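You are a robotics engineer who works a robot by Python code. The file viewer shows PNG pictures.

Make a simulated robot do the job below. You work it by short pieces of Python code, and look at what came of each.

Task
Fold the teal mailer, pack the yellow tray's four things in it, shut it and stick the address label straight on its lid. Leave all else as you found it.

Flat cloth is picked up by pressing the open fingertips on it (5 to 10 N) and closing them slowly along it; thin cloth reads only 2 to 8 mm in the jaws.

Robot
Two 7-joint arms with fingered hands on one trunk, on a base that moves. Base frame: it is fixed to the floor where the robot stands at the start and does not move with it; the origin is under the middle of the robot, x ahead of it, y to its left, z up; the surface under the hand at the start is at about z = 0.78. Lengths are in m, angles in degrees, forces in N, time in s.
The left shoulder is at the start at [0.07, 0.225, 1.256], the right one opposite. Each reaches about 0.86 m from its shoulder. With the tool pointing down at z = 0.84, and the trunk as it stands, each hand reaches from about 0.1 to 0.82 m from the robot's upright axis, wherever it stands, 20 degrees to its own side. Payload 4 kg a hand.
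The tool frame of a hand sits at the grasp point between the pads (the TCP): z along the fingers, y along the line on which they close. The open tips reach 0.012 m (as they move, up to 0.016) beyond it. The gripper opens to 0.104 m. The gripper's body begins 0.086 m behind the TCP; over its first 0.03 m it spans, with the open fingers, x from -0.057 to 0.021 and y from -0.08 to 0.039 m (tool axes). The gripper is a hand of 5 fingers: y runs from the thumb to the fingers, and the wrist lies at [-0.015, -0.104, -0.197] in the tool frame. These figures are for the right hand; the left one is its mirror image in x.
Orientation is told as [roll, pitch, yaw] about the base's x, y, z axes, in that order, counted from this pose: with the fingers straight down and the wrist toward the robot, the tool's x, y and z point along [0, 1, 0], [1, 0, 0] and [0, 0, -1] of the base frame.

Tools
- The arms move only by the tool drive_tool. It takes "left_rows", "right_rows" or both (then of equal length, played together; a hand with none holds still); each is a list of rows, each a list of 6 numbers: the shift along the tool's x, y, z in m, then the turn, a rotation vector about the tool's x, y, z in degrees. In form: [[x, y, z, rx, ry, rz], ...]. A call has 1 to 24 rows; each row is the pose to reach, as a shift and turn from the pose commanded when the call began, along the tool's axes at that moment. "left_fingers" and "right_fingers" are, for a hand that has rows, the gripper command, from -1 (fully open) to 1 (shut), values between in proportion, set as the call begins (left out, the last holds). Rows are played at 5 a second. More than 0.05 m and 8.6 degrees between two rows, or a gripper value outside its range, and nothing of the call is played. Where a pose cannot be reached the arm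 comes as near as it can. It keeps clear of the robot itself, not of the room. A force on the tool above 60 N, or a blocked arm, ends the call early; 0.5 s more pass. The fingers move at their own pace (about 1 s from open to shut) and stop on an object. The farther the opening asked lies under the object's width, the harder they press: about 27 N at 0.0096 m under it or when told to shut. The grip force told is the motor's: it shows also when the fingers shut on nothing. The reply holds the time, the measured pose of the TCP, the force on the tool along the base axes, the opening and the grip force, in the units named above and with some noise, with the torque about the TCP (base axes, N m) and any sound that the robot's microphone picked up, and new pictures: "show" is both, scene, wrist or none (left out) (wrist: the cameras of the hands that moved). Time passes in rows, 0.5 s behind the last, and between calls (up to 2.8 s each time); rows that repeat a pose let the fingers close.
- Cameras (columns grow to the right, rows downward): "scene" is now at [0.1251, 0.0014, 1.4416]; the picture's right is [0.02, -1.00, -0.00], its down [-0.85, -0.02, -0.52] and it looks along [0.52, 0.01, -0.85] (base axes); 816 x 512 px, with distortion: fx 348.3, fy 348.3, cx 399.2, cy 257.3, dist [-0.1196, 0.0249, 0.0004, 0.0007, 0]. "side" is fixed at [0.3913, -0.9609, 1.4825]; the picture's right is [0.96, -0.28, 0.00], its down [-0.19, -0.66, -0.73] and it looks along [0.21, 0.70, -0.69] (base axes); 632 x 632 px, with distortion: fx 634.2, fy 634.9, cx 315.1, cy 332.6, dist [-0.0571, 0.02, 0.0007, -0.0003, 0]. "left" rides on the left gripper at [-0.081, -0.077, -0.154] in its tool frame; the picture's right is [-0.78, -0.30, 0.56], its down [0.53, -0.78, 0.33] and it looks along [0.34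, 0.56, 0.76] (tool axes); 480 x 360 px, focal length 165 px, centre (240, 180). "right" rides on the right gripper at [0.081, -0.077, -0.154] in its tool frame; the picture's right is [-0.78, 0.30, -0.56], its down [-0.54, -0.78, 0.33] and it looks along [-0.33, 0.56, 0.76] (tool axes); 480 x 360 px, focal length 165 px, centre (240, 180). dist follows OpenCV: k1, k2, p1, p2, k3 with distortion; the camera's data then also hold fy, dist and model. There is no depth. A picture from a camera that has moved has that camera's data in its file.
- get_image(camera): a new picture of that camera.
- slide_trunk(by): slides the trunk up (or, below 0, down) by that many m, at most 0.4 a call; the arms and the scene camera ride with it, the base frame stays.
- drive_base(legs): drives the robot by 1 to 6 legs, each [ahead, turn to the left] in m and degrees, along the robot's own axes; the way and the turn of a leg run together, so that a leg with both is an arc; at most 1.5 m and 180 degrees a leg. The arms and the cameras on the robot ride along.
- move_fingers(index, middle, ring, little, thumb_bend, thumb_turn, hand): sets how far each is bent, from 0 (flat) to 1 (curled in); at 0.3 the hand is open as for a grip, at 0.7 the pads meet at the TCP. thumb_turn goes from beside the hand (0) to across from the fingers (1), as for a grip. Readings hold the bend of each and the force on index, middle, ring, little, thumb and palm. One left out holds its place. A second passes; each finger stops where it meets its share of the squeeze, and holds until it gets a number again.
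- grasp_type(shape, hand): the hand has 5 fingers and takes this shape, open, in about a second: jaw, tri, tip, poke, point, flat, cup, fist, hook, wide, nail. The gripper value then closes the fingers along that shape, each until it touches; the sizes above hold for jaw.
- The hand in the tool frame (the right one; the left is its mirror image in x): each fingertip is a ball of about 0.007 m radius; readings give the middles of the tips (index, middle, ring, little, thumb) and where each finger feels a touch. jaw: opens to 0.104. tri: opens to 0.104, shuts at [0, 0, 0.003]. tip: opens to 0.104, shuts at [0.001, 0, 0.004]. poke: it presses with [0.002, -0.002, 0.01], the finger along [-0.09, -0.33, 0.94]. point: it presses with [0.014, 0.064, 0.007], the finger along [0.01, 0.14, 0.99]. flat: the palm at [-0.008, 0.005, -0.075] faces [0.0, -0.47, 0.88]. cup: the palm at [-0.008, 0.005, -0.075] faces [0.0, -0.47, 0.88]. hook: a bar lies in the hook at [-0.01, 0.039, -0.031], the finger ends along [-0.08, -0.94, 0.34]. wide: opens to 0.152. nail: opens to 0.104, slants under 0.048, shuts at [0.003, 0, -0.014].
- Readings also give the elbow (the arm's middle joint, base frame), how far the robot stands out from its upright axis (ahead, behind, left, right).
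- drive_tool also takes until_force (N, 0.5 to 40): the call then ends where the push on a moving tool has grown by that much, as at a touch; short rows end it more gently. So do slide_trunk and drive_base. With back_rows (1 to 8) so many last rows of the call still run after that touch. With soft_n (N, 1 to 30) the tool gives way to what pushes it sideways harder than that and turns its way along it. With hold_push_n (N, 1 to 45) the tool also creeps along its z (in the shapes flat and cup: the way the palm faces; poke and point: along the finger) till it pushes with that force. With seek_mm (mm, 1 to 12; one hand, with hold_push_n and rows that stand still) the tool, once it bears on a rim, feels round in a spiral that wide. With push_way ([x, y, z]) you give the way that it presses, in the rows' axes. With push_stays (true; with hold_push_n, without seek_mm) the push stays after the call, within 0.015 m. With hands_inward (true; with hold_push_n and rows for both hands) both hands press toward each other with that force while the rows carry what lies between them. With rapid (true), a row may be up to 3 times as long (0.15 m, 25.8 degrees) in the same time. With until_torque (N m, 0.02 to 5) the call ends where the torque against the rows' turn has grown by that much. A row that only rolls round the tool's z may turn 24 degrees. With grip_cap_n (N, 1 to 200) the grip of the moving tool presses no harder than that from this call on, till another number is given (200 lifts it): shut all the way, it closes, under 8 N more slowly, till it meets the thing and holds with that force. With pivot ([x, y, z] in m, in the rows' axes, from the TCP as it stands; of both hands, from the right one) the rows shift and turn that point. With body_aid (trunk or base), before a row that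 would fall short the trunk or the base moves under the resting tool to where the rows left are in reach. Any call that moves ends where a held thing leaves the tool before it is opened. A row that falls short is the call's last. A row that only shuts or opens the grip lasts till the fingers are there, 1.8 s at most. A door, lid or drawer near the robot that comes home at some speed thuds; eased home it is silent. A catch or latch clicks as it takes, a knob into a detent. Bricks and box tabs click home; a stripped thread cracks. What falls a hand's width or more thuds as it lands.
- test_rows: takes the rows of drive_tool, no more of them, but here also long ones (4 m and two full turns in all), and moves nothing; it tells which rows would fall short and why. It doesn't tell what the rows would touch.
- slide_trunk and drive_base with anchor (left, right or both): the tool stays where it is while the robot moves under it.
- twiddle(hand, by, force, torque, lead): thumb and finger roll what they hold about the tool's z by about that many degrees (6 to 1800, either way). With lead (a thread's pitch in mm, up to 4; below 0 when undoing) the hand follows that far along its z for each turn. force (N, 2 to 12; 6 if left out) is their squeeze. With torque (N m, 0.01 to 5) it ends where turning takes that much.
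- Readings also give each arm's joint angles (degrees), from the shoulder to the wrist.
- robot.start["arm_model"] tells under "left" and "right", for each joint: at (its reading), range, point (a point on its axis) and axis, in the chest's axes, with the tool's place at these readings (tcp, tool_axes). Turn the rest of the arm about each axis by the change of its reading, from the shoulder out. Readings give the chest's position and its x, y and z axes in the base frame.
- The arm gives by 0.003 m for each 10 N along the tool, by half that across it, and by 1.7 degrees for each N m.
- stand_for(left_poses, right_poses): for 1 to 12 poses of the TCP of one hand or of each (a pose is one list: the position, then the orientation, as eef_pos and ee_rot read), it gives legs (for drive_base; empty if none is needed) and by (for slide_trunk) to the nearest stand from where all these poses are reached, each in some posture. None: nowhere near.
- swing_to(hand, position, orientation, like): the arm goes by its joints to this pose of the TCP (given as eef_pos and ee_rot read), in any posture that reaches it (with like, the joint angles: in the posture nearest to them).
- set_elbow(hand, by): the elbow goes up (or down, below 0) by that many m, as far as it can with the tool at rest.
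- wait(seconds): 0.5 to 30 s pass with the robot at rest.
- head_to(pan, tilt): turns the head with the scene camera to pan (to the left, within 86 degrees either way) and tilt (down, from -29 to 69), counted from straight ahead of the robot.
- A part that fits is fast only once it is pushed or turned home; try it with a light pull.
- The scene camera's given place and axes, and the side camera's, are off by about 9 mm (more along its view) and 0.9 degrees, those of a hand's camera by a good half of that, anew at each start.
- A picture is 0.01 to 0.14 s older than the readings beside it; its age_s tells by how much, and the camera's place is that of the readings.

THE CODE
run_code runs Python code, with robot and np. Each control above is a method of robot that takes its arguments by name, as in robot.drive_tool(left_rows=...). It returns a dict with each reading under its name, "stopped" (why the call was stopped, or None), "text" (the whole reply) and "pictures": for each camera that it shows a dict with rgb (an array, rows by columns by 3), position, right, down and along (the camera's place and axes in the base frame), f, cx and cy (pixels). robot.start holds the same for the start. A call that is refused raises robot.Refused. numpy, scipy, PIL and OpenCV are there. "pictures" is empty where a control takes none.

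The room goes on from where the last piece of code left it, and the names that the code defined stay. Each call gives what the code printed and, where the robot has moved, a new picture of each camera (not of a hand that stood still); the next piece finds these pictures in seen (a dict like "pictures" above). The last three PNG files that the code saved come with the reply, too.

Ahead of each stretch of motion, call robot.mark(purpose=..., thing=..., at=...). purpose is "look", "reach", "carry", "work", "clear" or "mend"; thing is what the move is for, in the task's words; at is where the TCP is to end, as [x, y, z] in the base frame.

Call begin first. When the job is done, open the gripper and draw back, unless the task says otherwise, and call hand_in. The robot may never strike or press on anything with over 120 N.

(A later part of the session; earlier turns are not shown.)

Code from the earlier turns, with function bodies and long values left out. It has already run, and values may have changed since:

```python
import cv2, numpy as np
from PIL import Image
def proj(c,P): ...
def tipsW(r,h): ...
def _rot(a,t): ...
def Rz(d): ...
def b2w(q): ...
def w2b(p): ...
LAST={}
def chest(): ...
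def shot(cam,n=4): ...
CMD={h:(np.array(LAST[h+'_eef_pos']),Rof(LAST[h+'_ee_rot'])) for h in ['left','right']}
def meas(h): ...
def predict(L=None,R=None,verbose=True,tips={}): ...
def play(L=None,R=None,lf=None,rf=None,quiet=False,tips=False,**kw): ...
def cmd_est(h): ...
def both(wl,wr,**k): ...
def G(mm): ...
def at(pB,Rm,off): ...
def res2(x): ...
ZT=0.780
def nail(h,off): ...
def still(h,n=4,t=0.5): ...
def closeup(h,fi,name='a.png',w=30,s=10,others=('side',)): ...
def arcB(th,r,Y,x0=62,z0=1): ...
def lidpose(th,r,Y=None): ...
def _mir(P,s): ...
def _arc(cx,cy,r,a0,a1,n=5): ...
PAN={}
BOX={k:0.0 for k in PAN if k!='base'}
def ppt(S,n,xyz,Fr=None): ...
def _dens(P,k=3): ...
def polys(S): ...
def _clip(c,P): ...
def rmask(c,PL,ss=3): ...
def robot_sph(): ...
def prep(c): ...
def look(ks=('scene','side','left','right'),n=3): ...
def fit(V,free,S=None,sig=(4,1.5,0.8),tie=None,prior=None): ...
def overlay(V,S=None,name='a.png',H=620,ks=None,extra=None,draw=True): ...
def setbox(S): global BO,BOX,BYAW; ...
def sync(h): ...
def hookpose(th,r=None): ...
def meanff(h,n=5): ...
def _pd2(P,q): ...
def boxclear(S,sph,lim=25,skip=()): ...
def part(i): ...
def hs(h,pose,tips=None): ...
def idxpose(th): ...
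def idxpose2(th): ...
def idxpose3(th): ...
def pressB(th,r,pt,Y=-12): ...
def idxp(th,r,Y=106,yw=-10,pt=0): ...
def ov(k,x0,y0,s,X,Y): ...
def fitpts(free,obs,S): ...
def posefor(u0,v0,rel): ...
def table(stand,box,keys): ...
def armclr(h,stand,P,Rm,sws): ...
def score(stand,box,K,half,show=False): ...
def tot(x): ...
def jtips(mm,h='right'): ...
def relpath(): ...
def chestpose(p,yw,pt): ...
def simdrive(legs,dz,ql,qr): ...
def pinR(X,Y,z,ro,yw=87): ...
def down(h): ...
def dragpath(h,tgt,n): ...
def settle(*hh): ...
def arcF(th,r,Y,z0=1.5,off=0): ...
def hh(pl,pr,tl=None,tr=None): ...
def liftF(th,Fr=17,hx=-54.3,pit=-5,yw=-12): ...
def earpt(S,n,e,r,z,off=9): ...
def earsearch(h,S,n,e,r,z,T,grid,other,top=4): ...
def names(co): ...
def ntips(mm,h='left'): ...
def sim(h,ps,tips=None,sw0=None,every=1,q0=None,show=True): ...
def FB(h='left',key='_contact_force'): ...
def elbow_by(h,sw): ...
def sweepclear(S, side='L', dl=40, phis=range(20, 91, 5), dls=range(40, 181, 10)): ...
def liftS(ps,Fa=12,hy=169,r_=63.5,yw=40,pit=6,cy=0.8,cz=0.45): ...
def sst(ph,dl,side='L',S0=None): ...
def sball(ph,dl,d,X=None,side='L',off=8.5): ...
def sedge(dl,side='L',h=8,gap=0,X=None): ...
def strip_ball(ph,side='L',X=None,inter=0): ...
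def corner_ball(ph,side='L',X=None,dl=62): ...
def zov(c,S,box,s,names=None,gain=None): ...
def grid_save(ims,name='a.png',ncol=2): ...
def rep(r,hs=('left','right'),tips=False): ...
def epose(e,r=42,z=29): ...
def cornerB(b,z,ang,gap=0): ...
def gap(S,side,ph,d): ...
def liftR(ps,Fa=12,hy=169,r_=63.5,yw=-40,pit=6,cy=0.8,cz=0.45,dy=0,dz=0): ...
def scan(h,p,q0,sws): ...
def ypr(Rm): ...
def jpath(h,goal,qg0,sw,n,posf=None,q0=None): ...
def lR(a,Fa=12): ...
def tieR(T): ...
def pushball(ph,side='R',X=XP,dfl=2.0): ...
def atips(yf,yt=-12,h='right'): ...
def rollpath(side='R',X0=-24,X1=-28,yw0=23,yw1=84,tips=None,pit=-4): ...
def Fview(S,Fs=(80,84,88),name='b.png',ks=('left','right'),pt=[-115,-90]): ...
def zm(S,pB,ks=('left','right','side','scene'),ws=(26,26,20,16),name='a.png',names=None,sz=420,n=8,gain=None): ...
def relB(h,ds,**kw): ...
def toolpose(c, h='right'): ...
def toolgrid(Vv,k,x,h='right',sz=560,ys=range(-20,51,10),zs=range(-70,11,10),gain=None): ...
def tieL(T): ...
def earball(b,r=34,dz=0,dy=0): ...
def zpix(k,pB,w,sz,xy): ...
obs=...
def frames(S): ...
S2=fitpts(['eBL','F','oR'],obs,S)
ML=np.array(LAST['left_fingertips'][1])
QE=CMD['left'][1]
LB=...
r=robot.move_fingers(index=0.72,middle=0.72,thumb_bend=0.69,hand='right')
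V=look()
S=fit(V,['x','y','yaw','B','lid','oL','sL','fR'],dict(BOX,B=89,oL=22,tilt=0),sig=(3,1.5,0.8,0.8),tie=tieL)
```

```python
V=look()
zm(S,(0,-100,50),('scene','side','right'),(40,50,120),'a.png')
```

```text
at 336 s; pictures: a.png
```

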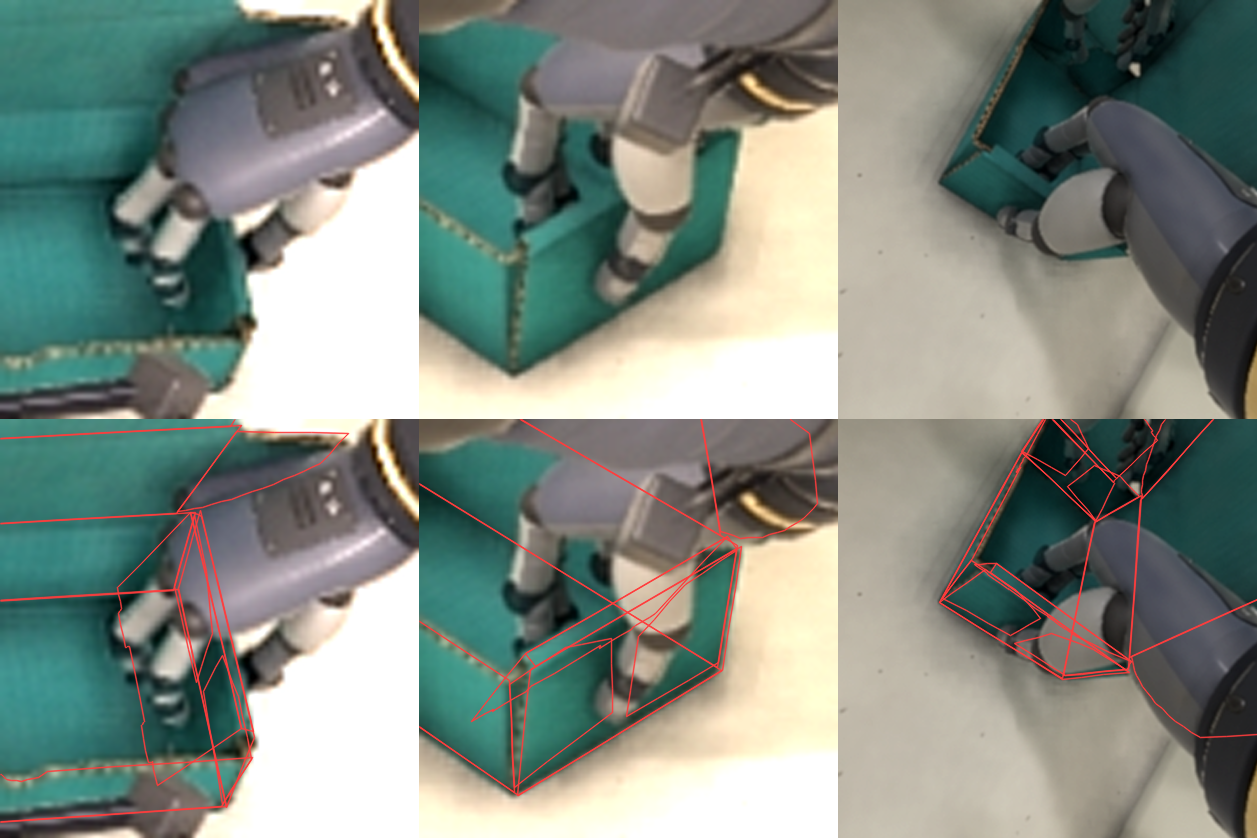

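```python
robot.mark(purpose='work',thing='teal mailer: right inner wall',at=list(map(float,LAST['right_eef_pos'])))
r=robot.wait(seconds=0.5); rep(r,tips=True); print(r['text'])
```

```text
t 336.3 stopped None
  left B [10.6 89.1 58. ] rot [0.3, -36.9, 38.5] FB [ 1.85 -0.29 10.6 ] w 0.031 ff [0.1, 10.2, 0.0, 0.1, 0.0, 0.0] q [27.7, -1.2, -71.5, 57.2, -50.6, -74.4, 106.3] sw 38 ('disp', 56)
    touch [None, [0.0085, 0.0201, 0.0121], None, None, None]
    tips B [[31.8, 88.1, 67.4], [27.6, 104.9, 68.2], [20.3, 119.4, 71.6], [11.8, 132.5, 81.4], [-6.4, 84.7, 41.1]]
  right B [-18.5 -99.5  33.9] rot [-1.7, -1.5, 114.8] FB [-2.41  3.63 19.6 ] w 0.0139 ff [3.1, 0.0, 30.9, 0.0, 9.0, 0.0] q [53.5, 23.3, -78.9, 37.0, 116.5, -61.1, -103.5] sw 83 ('back', 61)
    touch [[0.0072, 0.0128, 0.0059], None, [-0.0274, 0.0018, -0.0366], None, [-0.0007, -0.0042, 0.0033]]
    tips B [[-25.5, -82.1, 29.4], [-7.0, -77.8, 30.4], [7.1, -108.2, 96.9], [17.0, -110.9, 102.0], [-17.5, -108.6, 30.5]]
time: 336.3
left_eef_pos: [0.7278, -0.0112, 0.838]
left_ee_rot: [0.3, -36.9, 38.5]
left_contact_force: [1.8, 0.5, 10.6]
left_mean force: [1.34, 0.38, 10.83]
left_moment: [0.24, -0.13, -0.03]
left_grip_width: 0.031
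left_finger_force: 0.0
left_shape: jaw
left_bend: [0.58, 0.58, 0.59, 0.59, 0.56, 1.0]
left_finger forces: [0.1, 10.2, 0.0, 0.1, 0.0, 0.0]
left_fingertips: [[-0.0061, 0.0219, 0.0046], [0.0112, 0.0224, 0.0041], [0.0271, 0.0216, -0.0007], [0.0419, 0.0234, -0.0115], [-0.0001, -0.0242, 0.003]]
left_touch: [-, [0.0085, 0.0201, 0.0121], -, -, -]
left_joint angles: [27.7, -1.2, -71.5, 57.2, -50.6, -74.4, 106.3]
left_elbow: [0.3393, 0.0536, 1.0486]
right_eef_pos: [0.7794, -0.1949, 0.8139]
right_ee_rot: [-1.7, -1.5, 114.8]
right_contact_force: [-3.7, 2.3, 19.6]
right_mean force: [-3.24, 2.81, 20.26]
right_moment: [0.07, -0.81, 0.2]
right_grip_width: 0.0139
right_finger_force: 21.6
right_shape: fingers
right_bend: [0.6, 0.59, 0.99, 1.0, 0.69, 1.0]
right_finger forces: [3.1, 0.0, 30.9, 0.0, 9.0, 0.0]
right_fingertips: [[0.007, 0.0173, 0.0047], [-0.0115, 0.0215, 0.0044], [-0.0274, -0.0072, -0.0624], [-0.0374, -0.0098, -0.0673], [-0.0009, -0.0092, 0.0032]]
right_touch: [[0.0072, 0.0128, 0.0059], -, [-0.0274, 0.0018, -0.0366], -, [-0.0007, -0.0042, 0.0033]]
right_joint angles: [53.5, 23.3, -78.9, 37.0, 116.5, -61.1, -103.5]
right_elbow: [0.6049, -0.4241, 1.1579]
trunk travel left (down, up): [-0.836, 0.104]
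robot x, y, heading: [0.1902, -0.2123, 19.2]
stands out: [0.629, 0.27, 0.308, 0.401]
chest position: [0.1852, -0.2119, 1.3426]
chest axes: [[0.945, 0.3271, 0.0037], [-0.3271, 0.945, -0.0011], [-0.0038, -0.0002, 1.0]]
head pan, tilt: [1.1, 58.6]
at 336 s; pictures: scene, side
```

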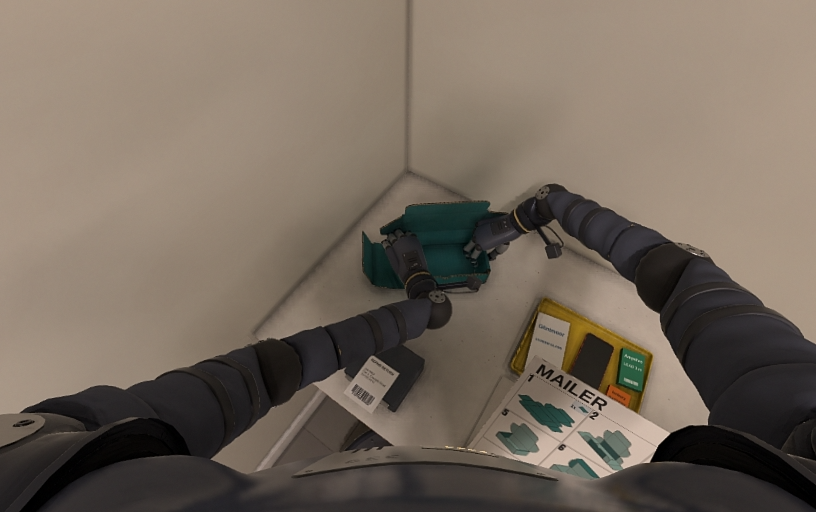

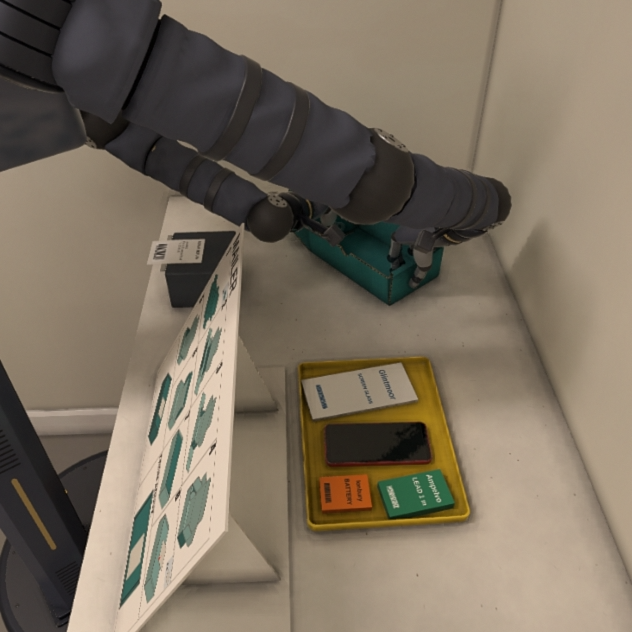

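```python
r=robot.move_fingers(index=0.74,middle=0.74,hand='right'); rep(r,('right',),tips=True); print(LAST['right_bend'])
```

```text
t 337.3 stopped None
  right B [-18.4 -96.5  31.4] rot [-1.2, -1.2, 115.1] FB [ 0.33  8.2  14.7 ] w 0.0092 ff [3.1, 7.5, 25.1, 0.0, 10.9, 0.0] q [53.7, 22.5, -79.2, 36.0, 116.4, -61.6, -103.4] sw 83 ('back', 63)
    touch [[0.0058, 0.0037, 0.0028], [-0.0116, 0.0034, 0.001], [-0.0267, -0.0022, -0.0372], None, [-0.0001, -0.0089, 0.0042]]
    tips B [[-24.3, -87.0, 28.7], [-6.8, -88.2, 32.2], [4.1, -109.0, 96.1], [16.9, -107.7, 98.8], [-18.2, -110.2, 27.1]]
[0.7, 0.71, 1.0, 1.0, 0.69, 1.0]
at 337 s; pictures: scene, right, side
```

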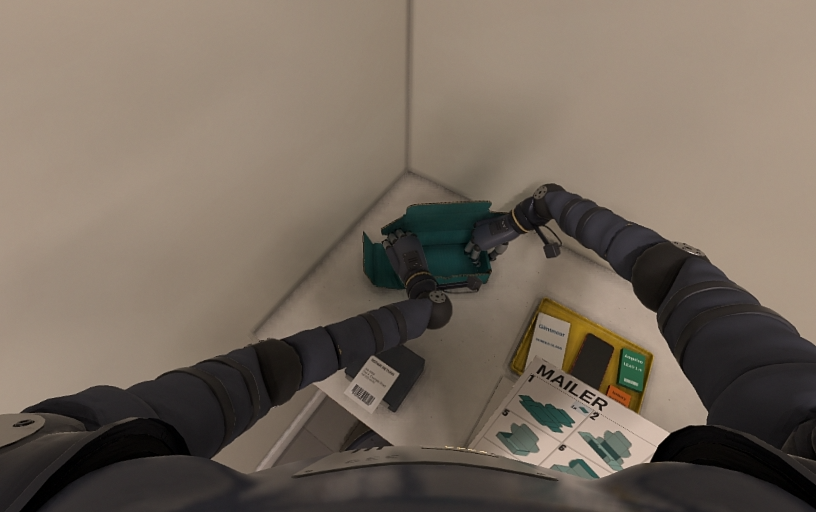

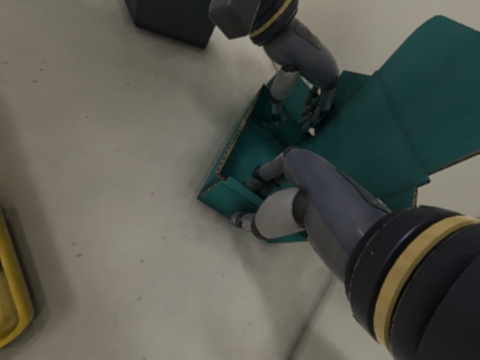

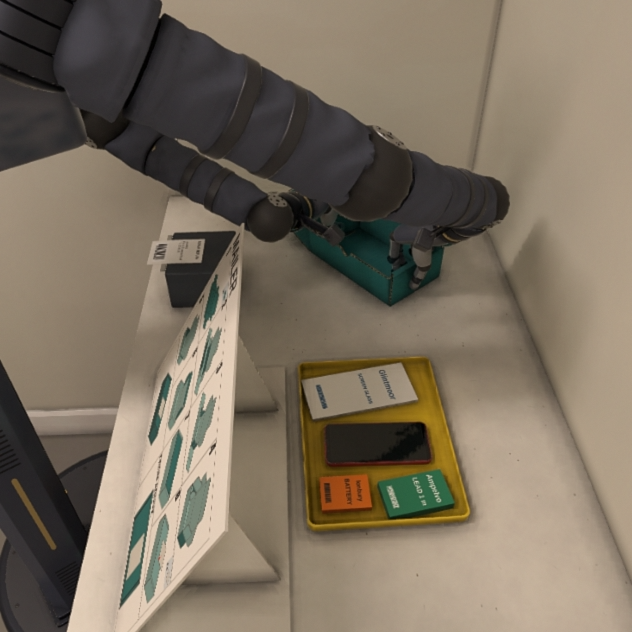

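```python
print([k for k in r.keys()]); print(r['text'][-600:])
S2=dict(S,sR=90,iR=90,F=86)
zm(S2,(-30,-100,50),('scene','side','right'),(30,36,50),'a.png')
p,Rm=meas('right')
for t in LAST['right_touch']:
    if t is not None: print(np.round(w2b(p+Rm@np.array(t)),1))
```

```text
['stopped', 'text', 'time', 'left_eef_pos', 'left_ee_rot', 'left_contact_force', 'left_mean force', 'left_moment', 'left_grip_width', 'left_finger_force', 'left_shape', 'left_bend', 'left_finger forces', 'left_fingertips', 'left_touch', 'left_joint angles', 'left_elbow', 'right_eef_pos', 'right_ee_rot', 'right_contact_force', 'right_mean force', 'right_moment', 'right_grip_width', 'right_finger_force', 'right_shape', 'right_bend', 'right_finger forces', 'right_fingertips', 'right_touch', 'right_joint angles', 'right_elbow', 'trunk travel left (down, up)', 'robot x, y, heading', 'stands out', 'chest position', 'chest axes', 'head pan, tilt', 'pictures']
0238, -0.0114, -0.0645], [-0.0366, -0.0102, -0.0669], [0.0, -0.0138, 0.004]]
right_touch: [[0.0058, 0.0037, 0.0028], [-0.0116, 0.0034, 0.001], [-0.0267, -0.0022, -0.0372], -, [-0.0001, -0.0089, 0.0042]]
right_joint angles: [53.7, 22.5, -79.2, 36.0, 116.4, -61.6, -103.4]
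right_elbow: [0.6063, -0.4229, 1.1598]
trunk travel left (down, up): [-0.836, 0.104]
robot x, y, heading: [0.1902, -0.2123, 19.2]
stands out: [0.631, 0.27, 0.308, 0.396]
chest position: [0.1848, -0.211, 1.3418]
chest axes: [[0.9448, 0.3275, 0.0034], [-0.3275, 0.9448, -0.0017], [-0.0037, 0.0005, 1.0]]
head pan, tilt: [1.1, 58.6]
[-24.2 -92.8  28.6]
[ -6.9 -92.9  30.7]
[  7.5 -99.2  69.1]
[ -18.2 -105.3   27. ]
at 337 s; pictures: a.png
```

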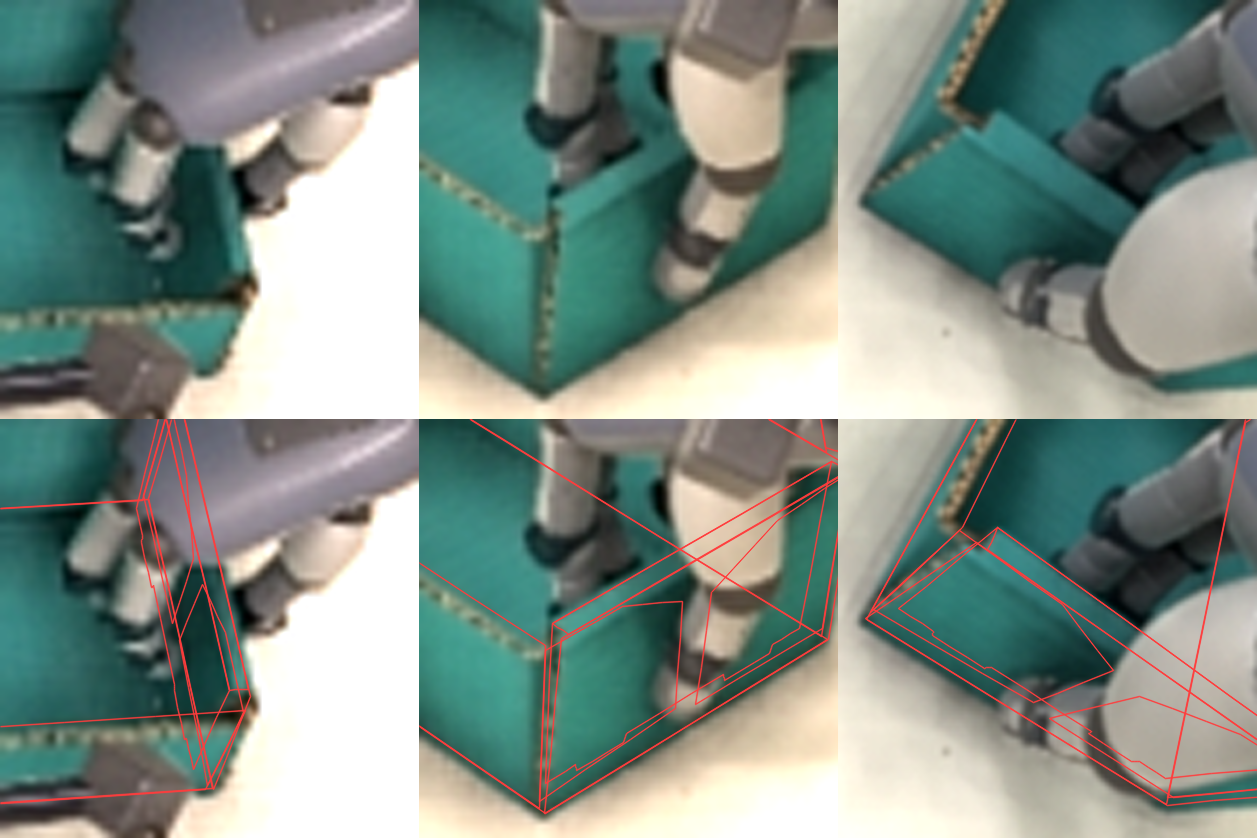

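```python
CMD['right']=cmd_est('right')
r=robot.drive_tool(right_rows=relB('right',[(-1,0,0),(-2,0,0),(-3,0,0),(-3,0,0),(-3,0,0),(-3,0,0)]),hold_push_n=35,push_stays=True); rep(r,('right','left'),tips=True)
print([l for l in r['text'].split('\n') if not l.startswith(('left_','right_'))])
p,Rm=meas('right')
for t in LAST['right_touch']:
    if t is not None: print(np.round(w2b(p+Rm@np.array(t)),1))
zm(S2,(-30,-100,50),('scene','side','right'),(30,36,50),'a.png')
```

```text
t 338.8 stopped None
  right B [-17.7 -97.   30. ] rot [-2.3, -1.5, 114.9] FB [-2.49  4.43 37.6 ] w 0.0079 ff [3.7, 9.6, 38.0, 0.0, 18.0, 0.0] q [53.2, 22.4, -78.4, 35.6, 116.4, -61.0, -104.6] sw 83 ('back', 64)
    touch [[0.0055, 0.0044, 0.0022], [-0.0112, 0.0032, 0.0001], [-0.0269, -0.001, -0.0383], None, [0.0003, -0.0091, 0.0047]]
    tips B [[-23.5, -87.5, 27.2], [-6.1, -88.8, 31.1], [4.6, -106.6, 96.8], [16.9, -107.3, 97.6], [-17.1, -109.4, 25.4]]
  left B [ 9.9 88.5 58.8] rot [0.1, -37.1, 38.3] FB [ 2.09 -2.16  8.4 ] w 0.0308 ff [0.0, 8.6, 0.0, 0.0, 0.1, 0.1] q [27.7, -1.3, -71.5, 57.0, -50.5, -74.2, 106.4] sw 38 ('disp', 55)
    touch [None, [0.0085, 0.02, 0.012], None, None, None]
    tips B [[31.0, 87.4, 68.3], [27.3, 103.6, 68.5], [19.7, 118.8, 72.4], [11.3, 132.0, 82.1], [-7.0, 84.2, 41.8]]
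['time: 338.8', "right joints allow a turn about the tool's z of: [40.0, 0.0]", 'trunk travel left (down, up): [-0.836, 0.104]', 'robot x, y, heading: [0.1902, -0.2123, 19.2]', 'stands out: [0.628, 0.27, 0.308, 0.396]', 'chest position: [0.1826, -0.2126, 1.3426]', 'chest axes: [[0.9449, 0.3272, 0.0055], [-0.3272, 0.945, -0.0015], [-0.0057, -0.0004, 1.0]]', 'head pan, tilt: [1.1, 58.6]']
[-23.1 -92.6  27.7]
[ -6.5 -93.7  30.4]
[  7.7 -98.8  69.3]
[ -17.7 -106.    25.1]
at 339 s; pictures: scene, side, a.png
```

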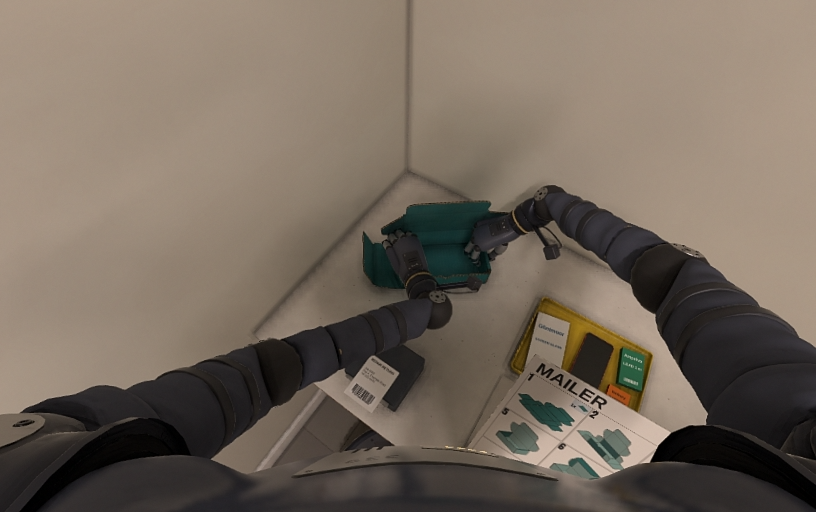

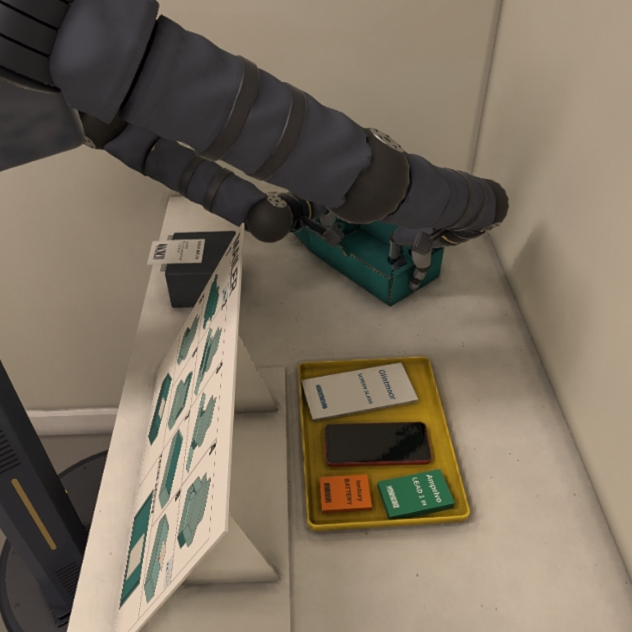

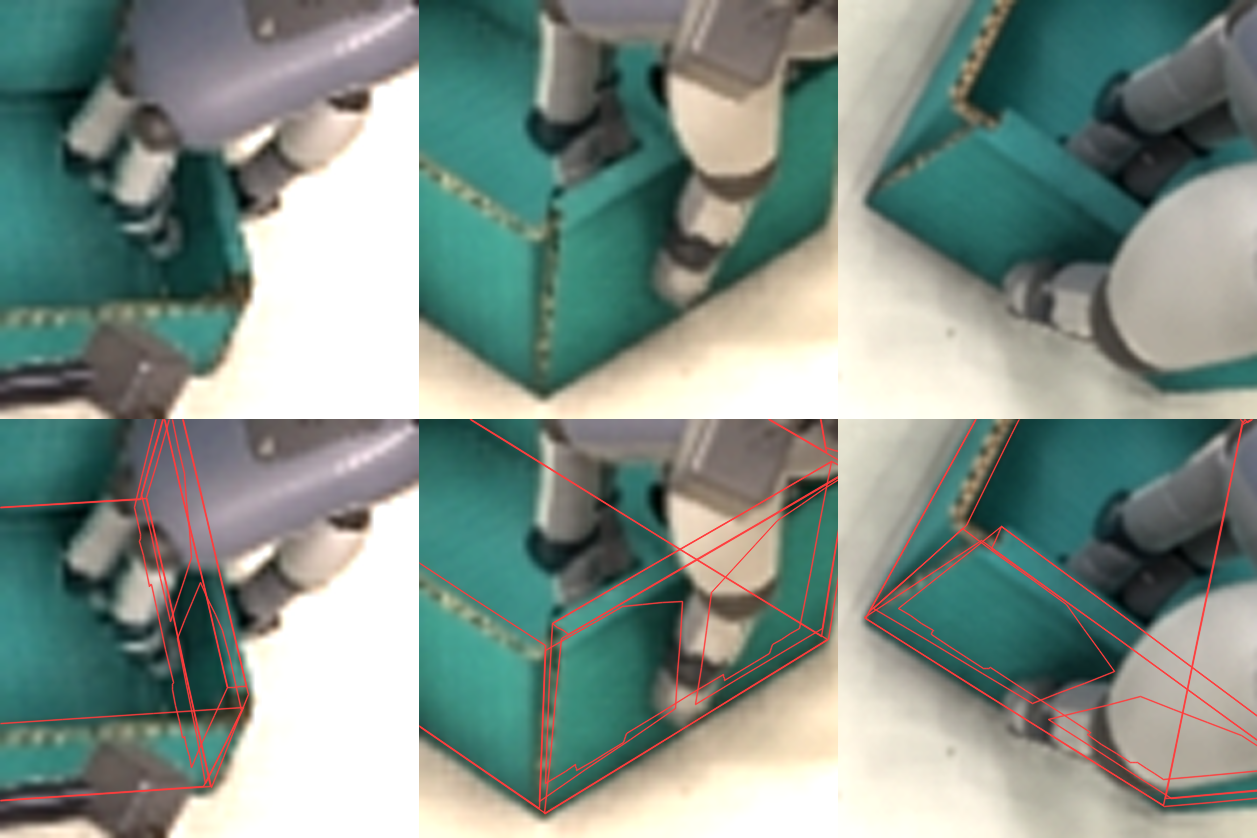

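```python
print(PAN['iR']); print(PAN['sR']); print(PAN['oR']); print(PAN['eFR']); print(PAN['base'] if 'base' in PAN else list(PAN))
zm(S2,(-10,-96,20),('scene','left'),(26,50),'a.png',sz=620,n=16,names=('iR','sR','base'))
c=shot('left',8); Image.fromarray(zov(c,None,(0,0,480,360),2.4)).save('b.png')
```

```text
('sR', (0, -173), (-1, 0, 0), [(-59, -173), (59, -173), (55.5, -233.2), (43, -233.2), (42, -236), (22, -236), (21, -233.2), (-21, -233.2), (-22, -236), (-42, -236), (-43, -233.2), (-55.5, -233.2)])
('oR', (0, -166.5), (-1, 0, 0), [(-59, -166.5), (59, -166.5), (59, -173), (-59, -173)])
('base', (0, -102.5), (-1, 0, 0), [(-62, -102.5), (62, -102.5), (62, -166.5), (-62, -166.5)])
('F', (0, -100), (-1, 0, 0), [(-64.5, -100), (-64.5, -157), (-106, -157), (-119.5, -131), (-122, -100)])
(None, None, None, [(-61.5, -102.5), (61.5, -102.5), (61.5, 102.5), (-61.5, 102.5)])
at 339 s; pictures: a.png, b.png
```

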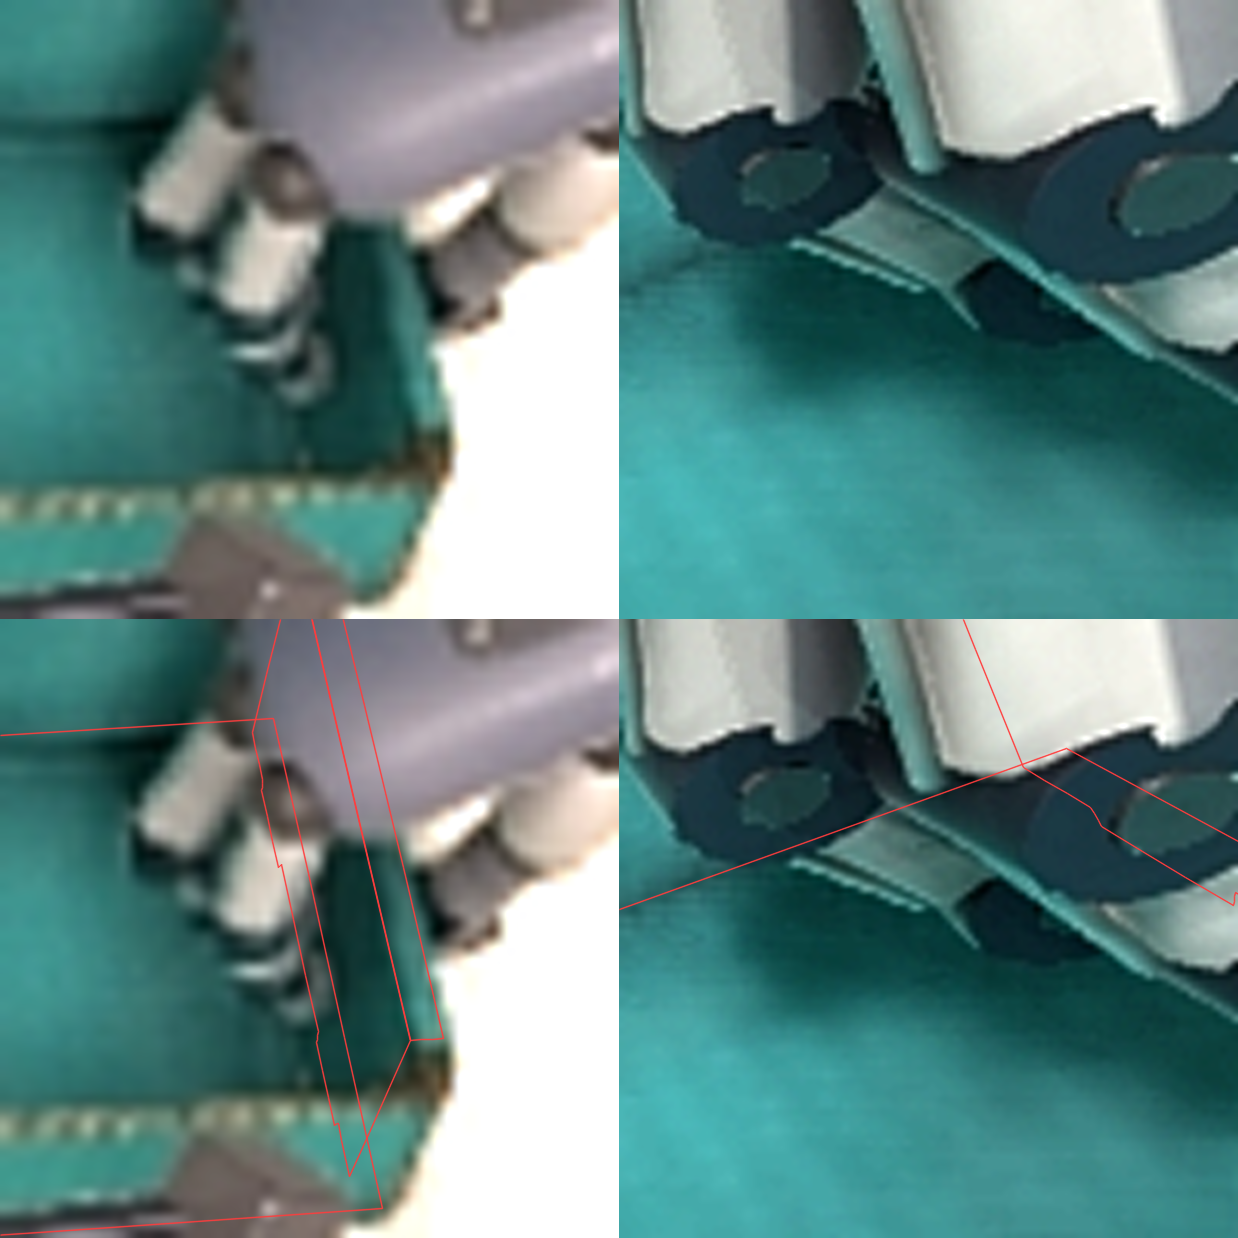

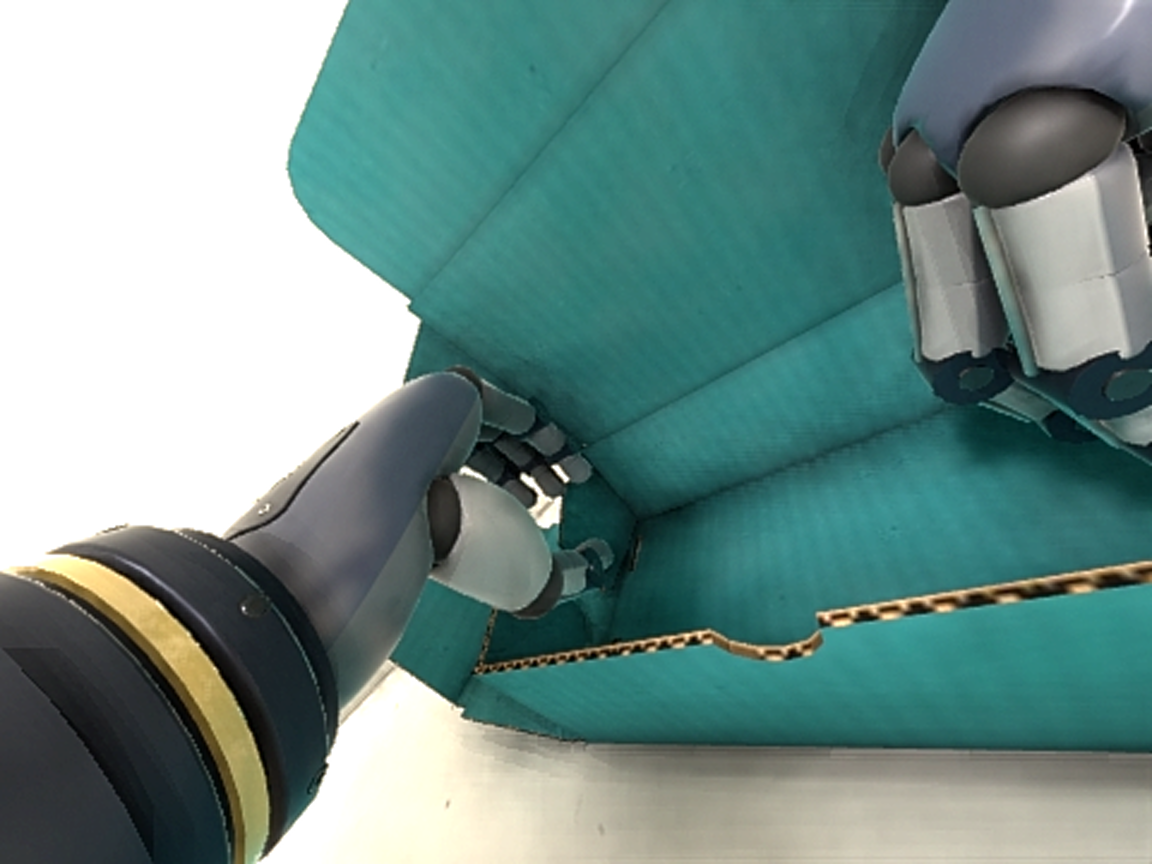

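```python
V=look(n=6)
S=fit(V,['x','y','yaw','F','B','lid','oR','oL','fL','fR'],dict(S2,sR=80,iR=100),sig=(1.5,0.8))
overlay(V,S,'a.png')
```

```text
fit {'x': 755.2, 'y': -97.7, 'yaw': 23.9, 'F': 86.0, 'B': 90.1, 'lid': 19.6, 'oR': 90.6, 'oL': 17.2, 'fL': 30.8, 'fR': -10.4} sd [  0.1   0.2   0.1 100.    0.1   0.1   0.8   0.7   2.1   7.7] rms 0.060
at 339 s; pictures: a.png
```

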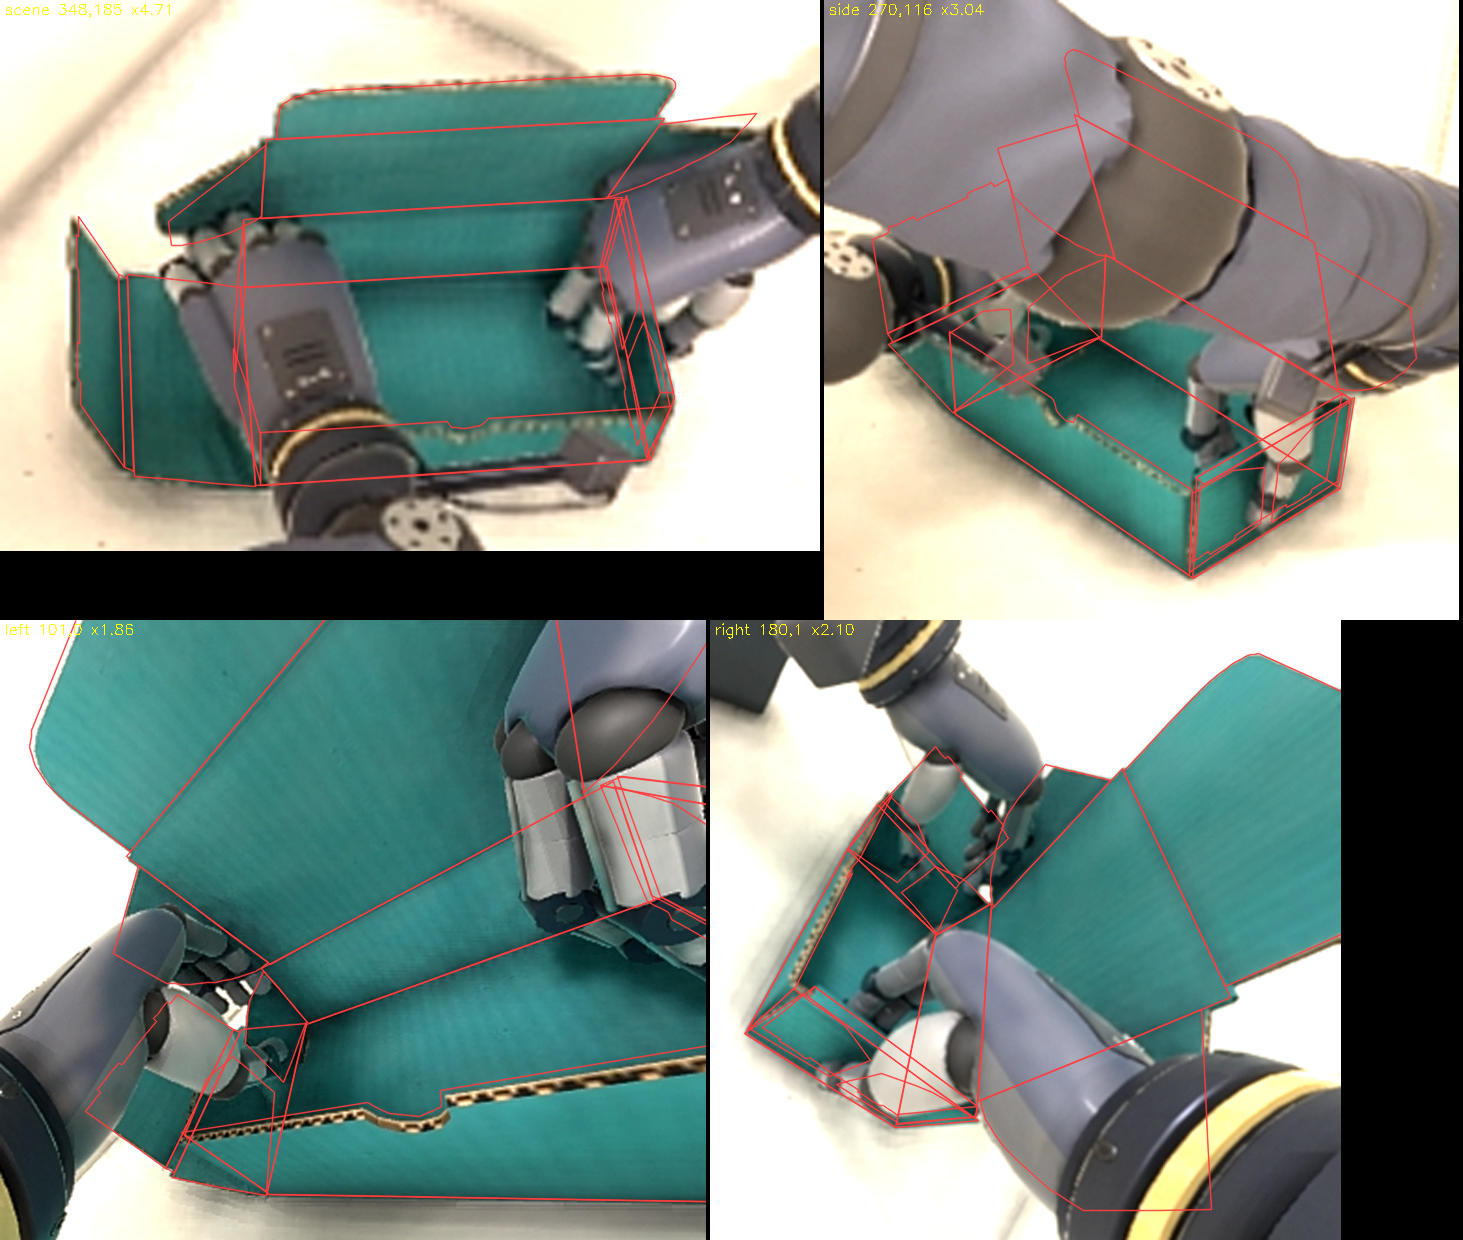

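```python
S['F']=83.5
c=shot('right',16)
def surf(S,n,P,off):
    return ppt(S,n,[list(p)+[off] for p in P])
def zdraw(c,pB,w,lines,sz=700,gain=None):
    u,v=proj(c,np.array([b2w(pB)]))[0].astype(int); H,W_=c['rgb'].shape[:2]; u=int(np.clip(u,w,W_-w)); v=int(np.clip(v,w,H-w)); s=sz/(2*w)
    a=zov(c,None,(u-w,v-w,u+w,v+w),s,gain=gain); b=a.copy()
    for P,col in lines: cv2.polylines(b,[np.round((proj(c,P)-[u-w,v-w]+0.5)*s).astype(np.int32)],False,col,1,cv2.LINE_AA)
    return np.hstack([a,b])
L=[]
for s_,col in ((60,(0,128,255)),(75,(255,255,0)),(90,(255,0,0))):
    T_=dict(S,sR=s_,iR=180-s_); L.append((surf(T_,'sR',[(0,-166.5),(-59,-166.5),(-59,-173),(0,-173)],-1.5),col))
L.append((surf(S,'oR',[(0,-102.5),(-62,-102.5),(-62,-166.5),(0,-166.5)],-1.5),(255,255,255)))
a=zdraw(c,(-50,-100,60),24,L); c2=shot('side',16); b=zdraw(c2,(-45,-100,60),18,L)
Image.fromarray(np.vstack([a,b])).save('a.png')
```

```text
at 339 s; pictures: a.png
```

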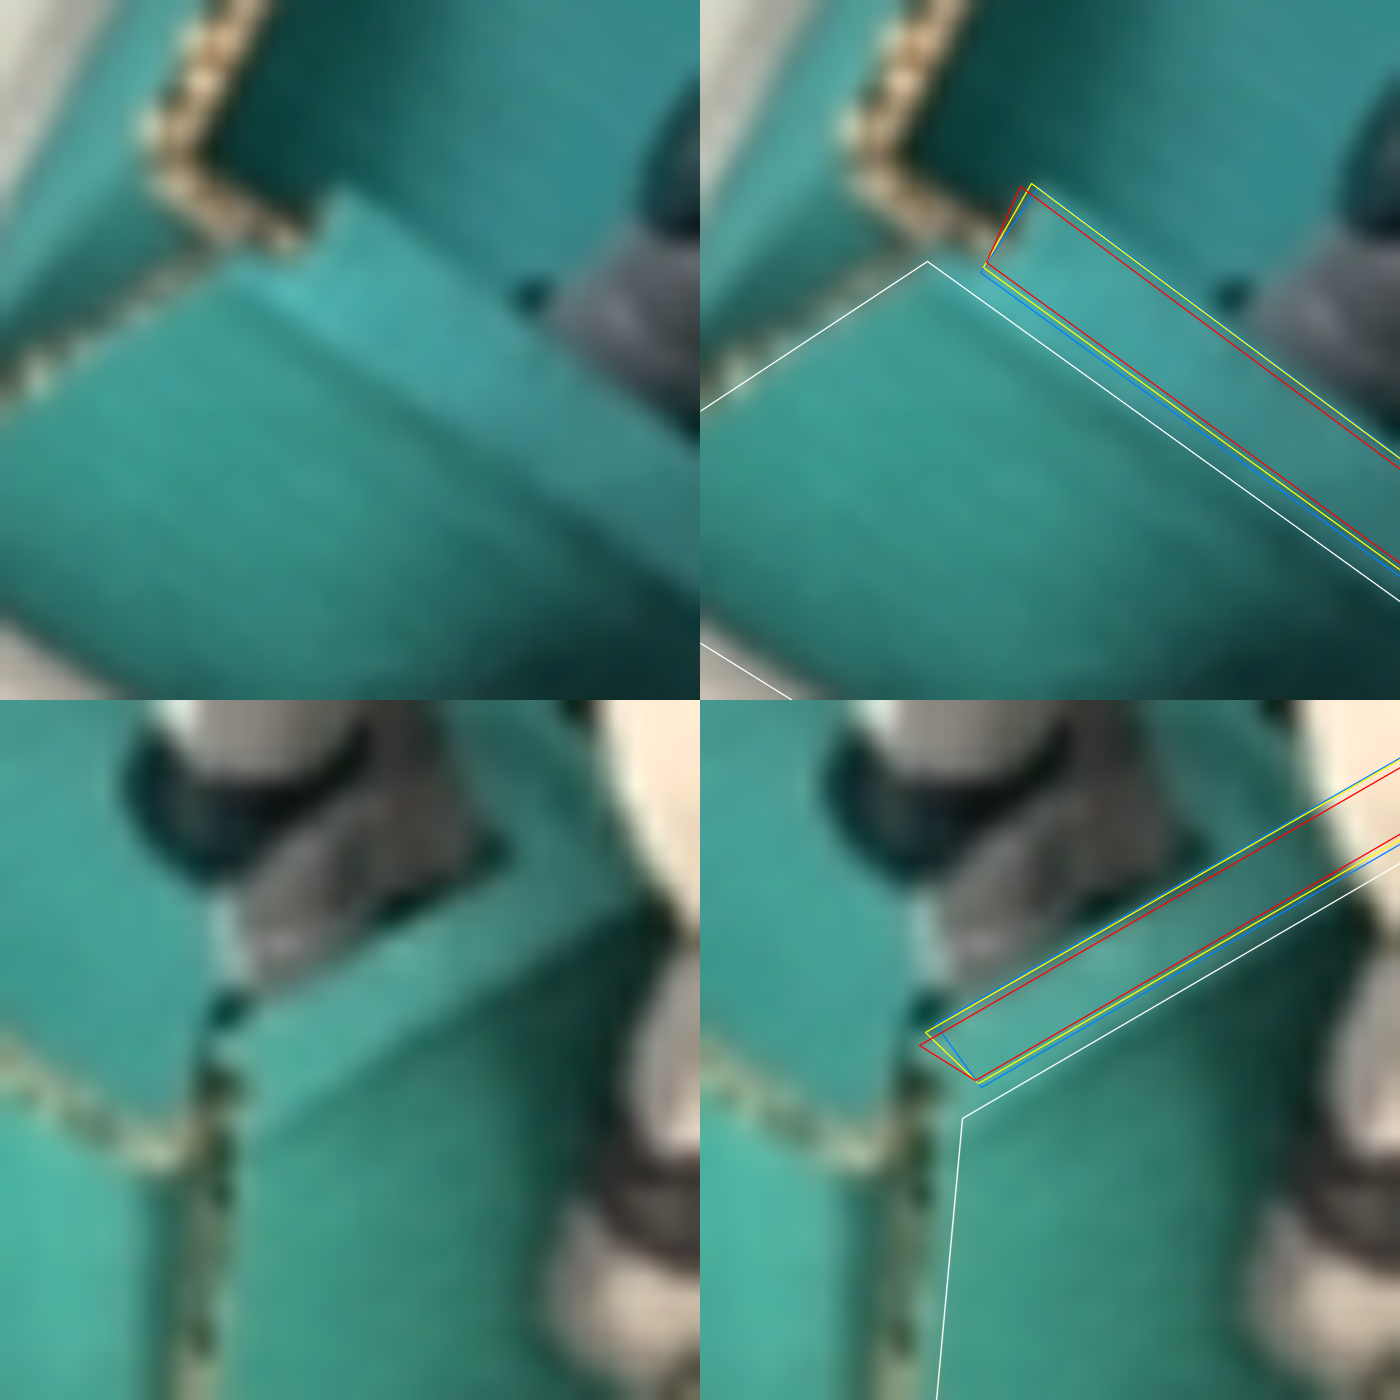

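```python
def rep2(r,hs=('right',),tips=True):
    rep(r,hs,tips)
    ex=[l for l in r['text'].split('\n') if not l.startswith(('left_','right_','time','trunk','robot x','stands','chest','head pan'))]
    if ex: print('  EXTRA',ex)
    for h in hs:
        p,Rm=meas(h); print('    bend',LAST.get(h+'_bend'),'touch B',[None if t is None else np.round(w2b(p+Rm@np.array(t)),1).tolist() for t in (r.get(h+'_touch') or [])])
r=robot.move_fingers(index=0.76,middle=0.76,thumb_bend=0.78,hand='right'); rep2(r)
```

```text
t 339.7 stopped None
  right B [-17.8 -96.4  29.7] rot [-2.2, -1.6, 115.1] FB [-2.06  6.1  33.1 ] w 0.0067 ff [7.8, 9.3, 38.3, 0.0, 19.2, 0.0] q [53.2, 22.4, -78.3, 35.5, 116.4, -61.1, -104.6] sw 83 ('back', 63)
    touch [[0.0063, 0.0012, 0.0023], [-0.0151, 0.0026, 0.0012], [-0.0267, -0.002, -0.0373], None, [-0.0001, -0.009, 0.004]]
    tips B [[-23.3, -89.7, 27.5], [-3.8, -89.3, 31.8], [5.2, -106.1, 97.2], [17.1, -107.7, 97.9], [-17.5, -110.4, 24.8]]
    bend [0.71, 0.71, 1.0, 1.0, 0.67, 1.0] touch B [[-24.0, -95.2, 27.2], [-2.7, -93.6, 29.2], [7.5, -99.2, 67.9], None, [-17.4, -105.3, 25.5]]
at 340 s; pictures: scene, side
```

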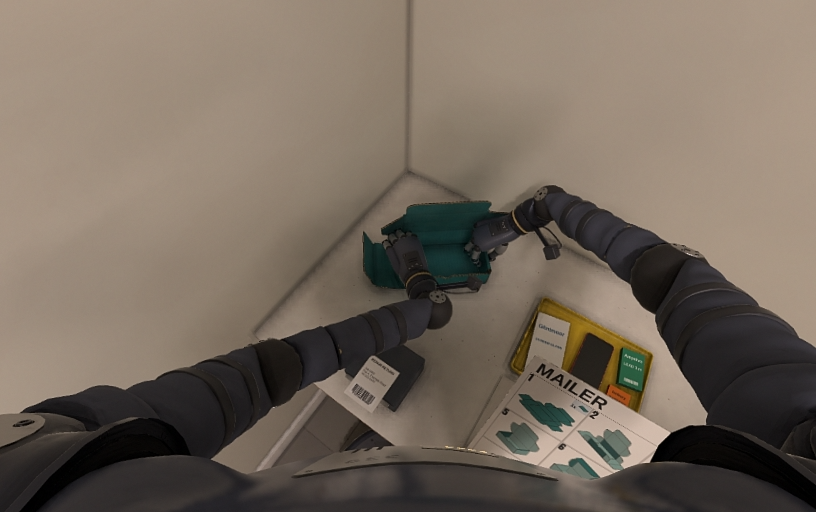

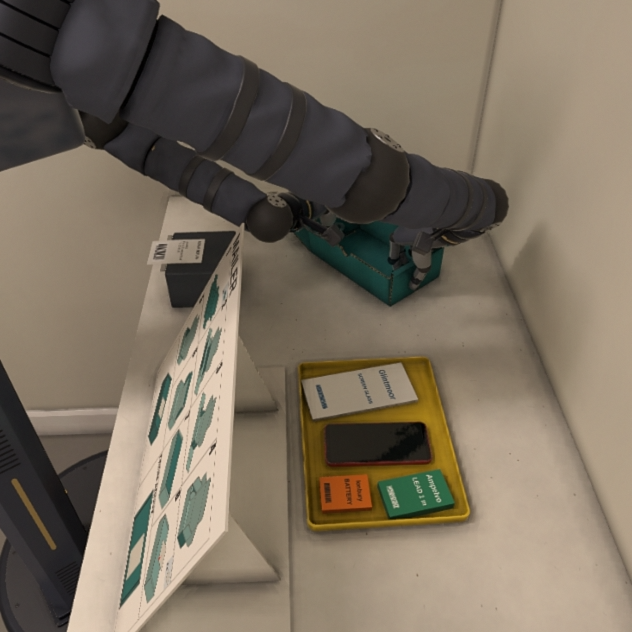

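```python
CMD['right']=cmd_est('right')
r=robot.drive_tool(right_rows=relB('right',[(-.5,0,0),(-1,-.5,0),(-1.5,-.5,0),(-1.5,-.5,0),(-1.5,-.5,0),(-1.5,-.5,0)]),hold_push_n=45,push_stays=True); rep2(r)
def stripview(S,side='R',name='a.png',ks=('right','side'),ws=(24,18)):
    sg=1 if side=='L' else -1; L=[]
    for s_,col in ((60,(0,128,255)),(75,(255,255,0)),(90,(255,0,0))):
        T_=dict(S,**{'s'+side:s_,'i'+side:180-s_}); L.append((surf(T_,'s'+side,[(0,sg*166.5),(-59,sg*166.5),(-59,sg*173),(0,sg*173)],-1.5),col))
    L.append((surf(S,'o'+side,[(0,sg*102.5),(-62,sg*102.5),(-62,sg*166.5),(0,sg*166.5)],-1.5),(255,255,255)))
    Image.fromarray(np.vstack([zdraw(shot(k,12),(-50,sg*100,60),w,L,sz=560) for k,w in zip(ks,ws)])).save(name)
stripview(S)
```

```text
t 341.1 stopped None
  right B [-16.6 -96.4  30.3] rot [-2.5, -1.7, 114.9] FB [-1.89  5.26 45.2 ] w 0.0061 ff [7.7, 9.9, 44.3, 0.1, 21.2, 0.1] q [53.0, 22.0, -78.0, 34.8, 116.4, -61.0, -105.3] sw 82 ('back', 66)
    touch [[0.0062, 0.0014, 0.0017], [-0.0153, 0.0018, 0.0005], [-0.0272, -0.0018, -0.0391], None, [-0.0001, -0.0098, 0.0036]]
    tips B [[-22.1, -89.7, 28.1], [-3.3, -90.6, 32.2], [5.9, -106.2, 97.9], [17.8, -107.9, 98.6], [-16.4, -110.3, 25.4]]
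  EXTRA ["right joints allow a turn about the tool's z of: [40.0, 0.0]"]
    bend [0.71, 0.71, 1.0, 1.0, 0.67, 1.0] touch B [[-22.8, -95.0, 28.4], [-1.4, -94.5, 30.5], [8.8, -99.2, 70.5], None, [-16.3, -106.1, 26.4]]
at 341 s; pictures: scene, side, a.png
```

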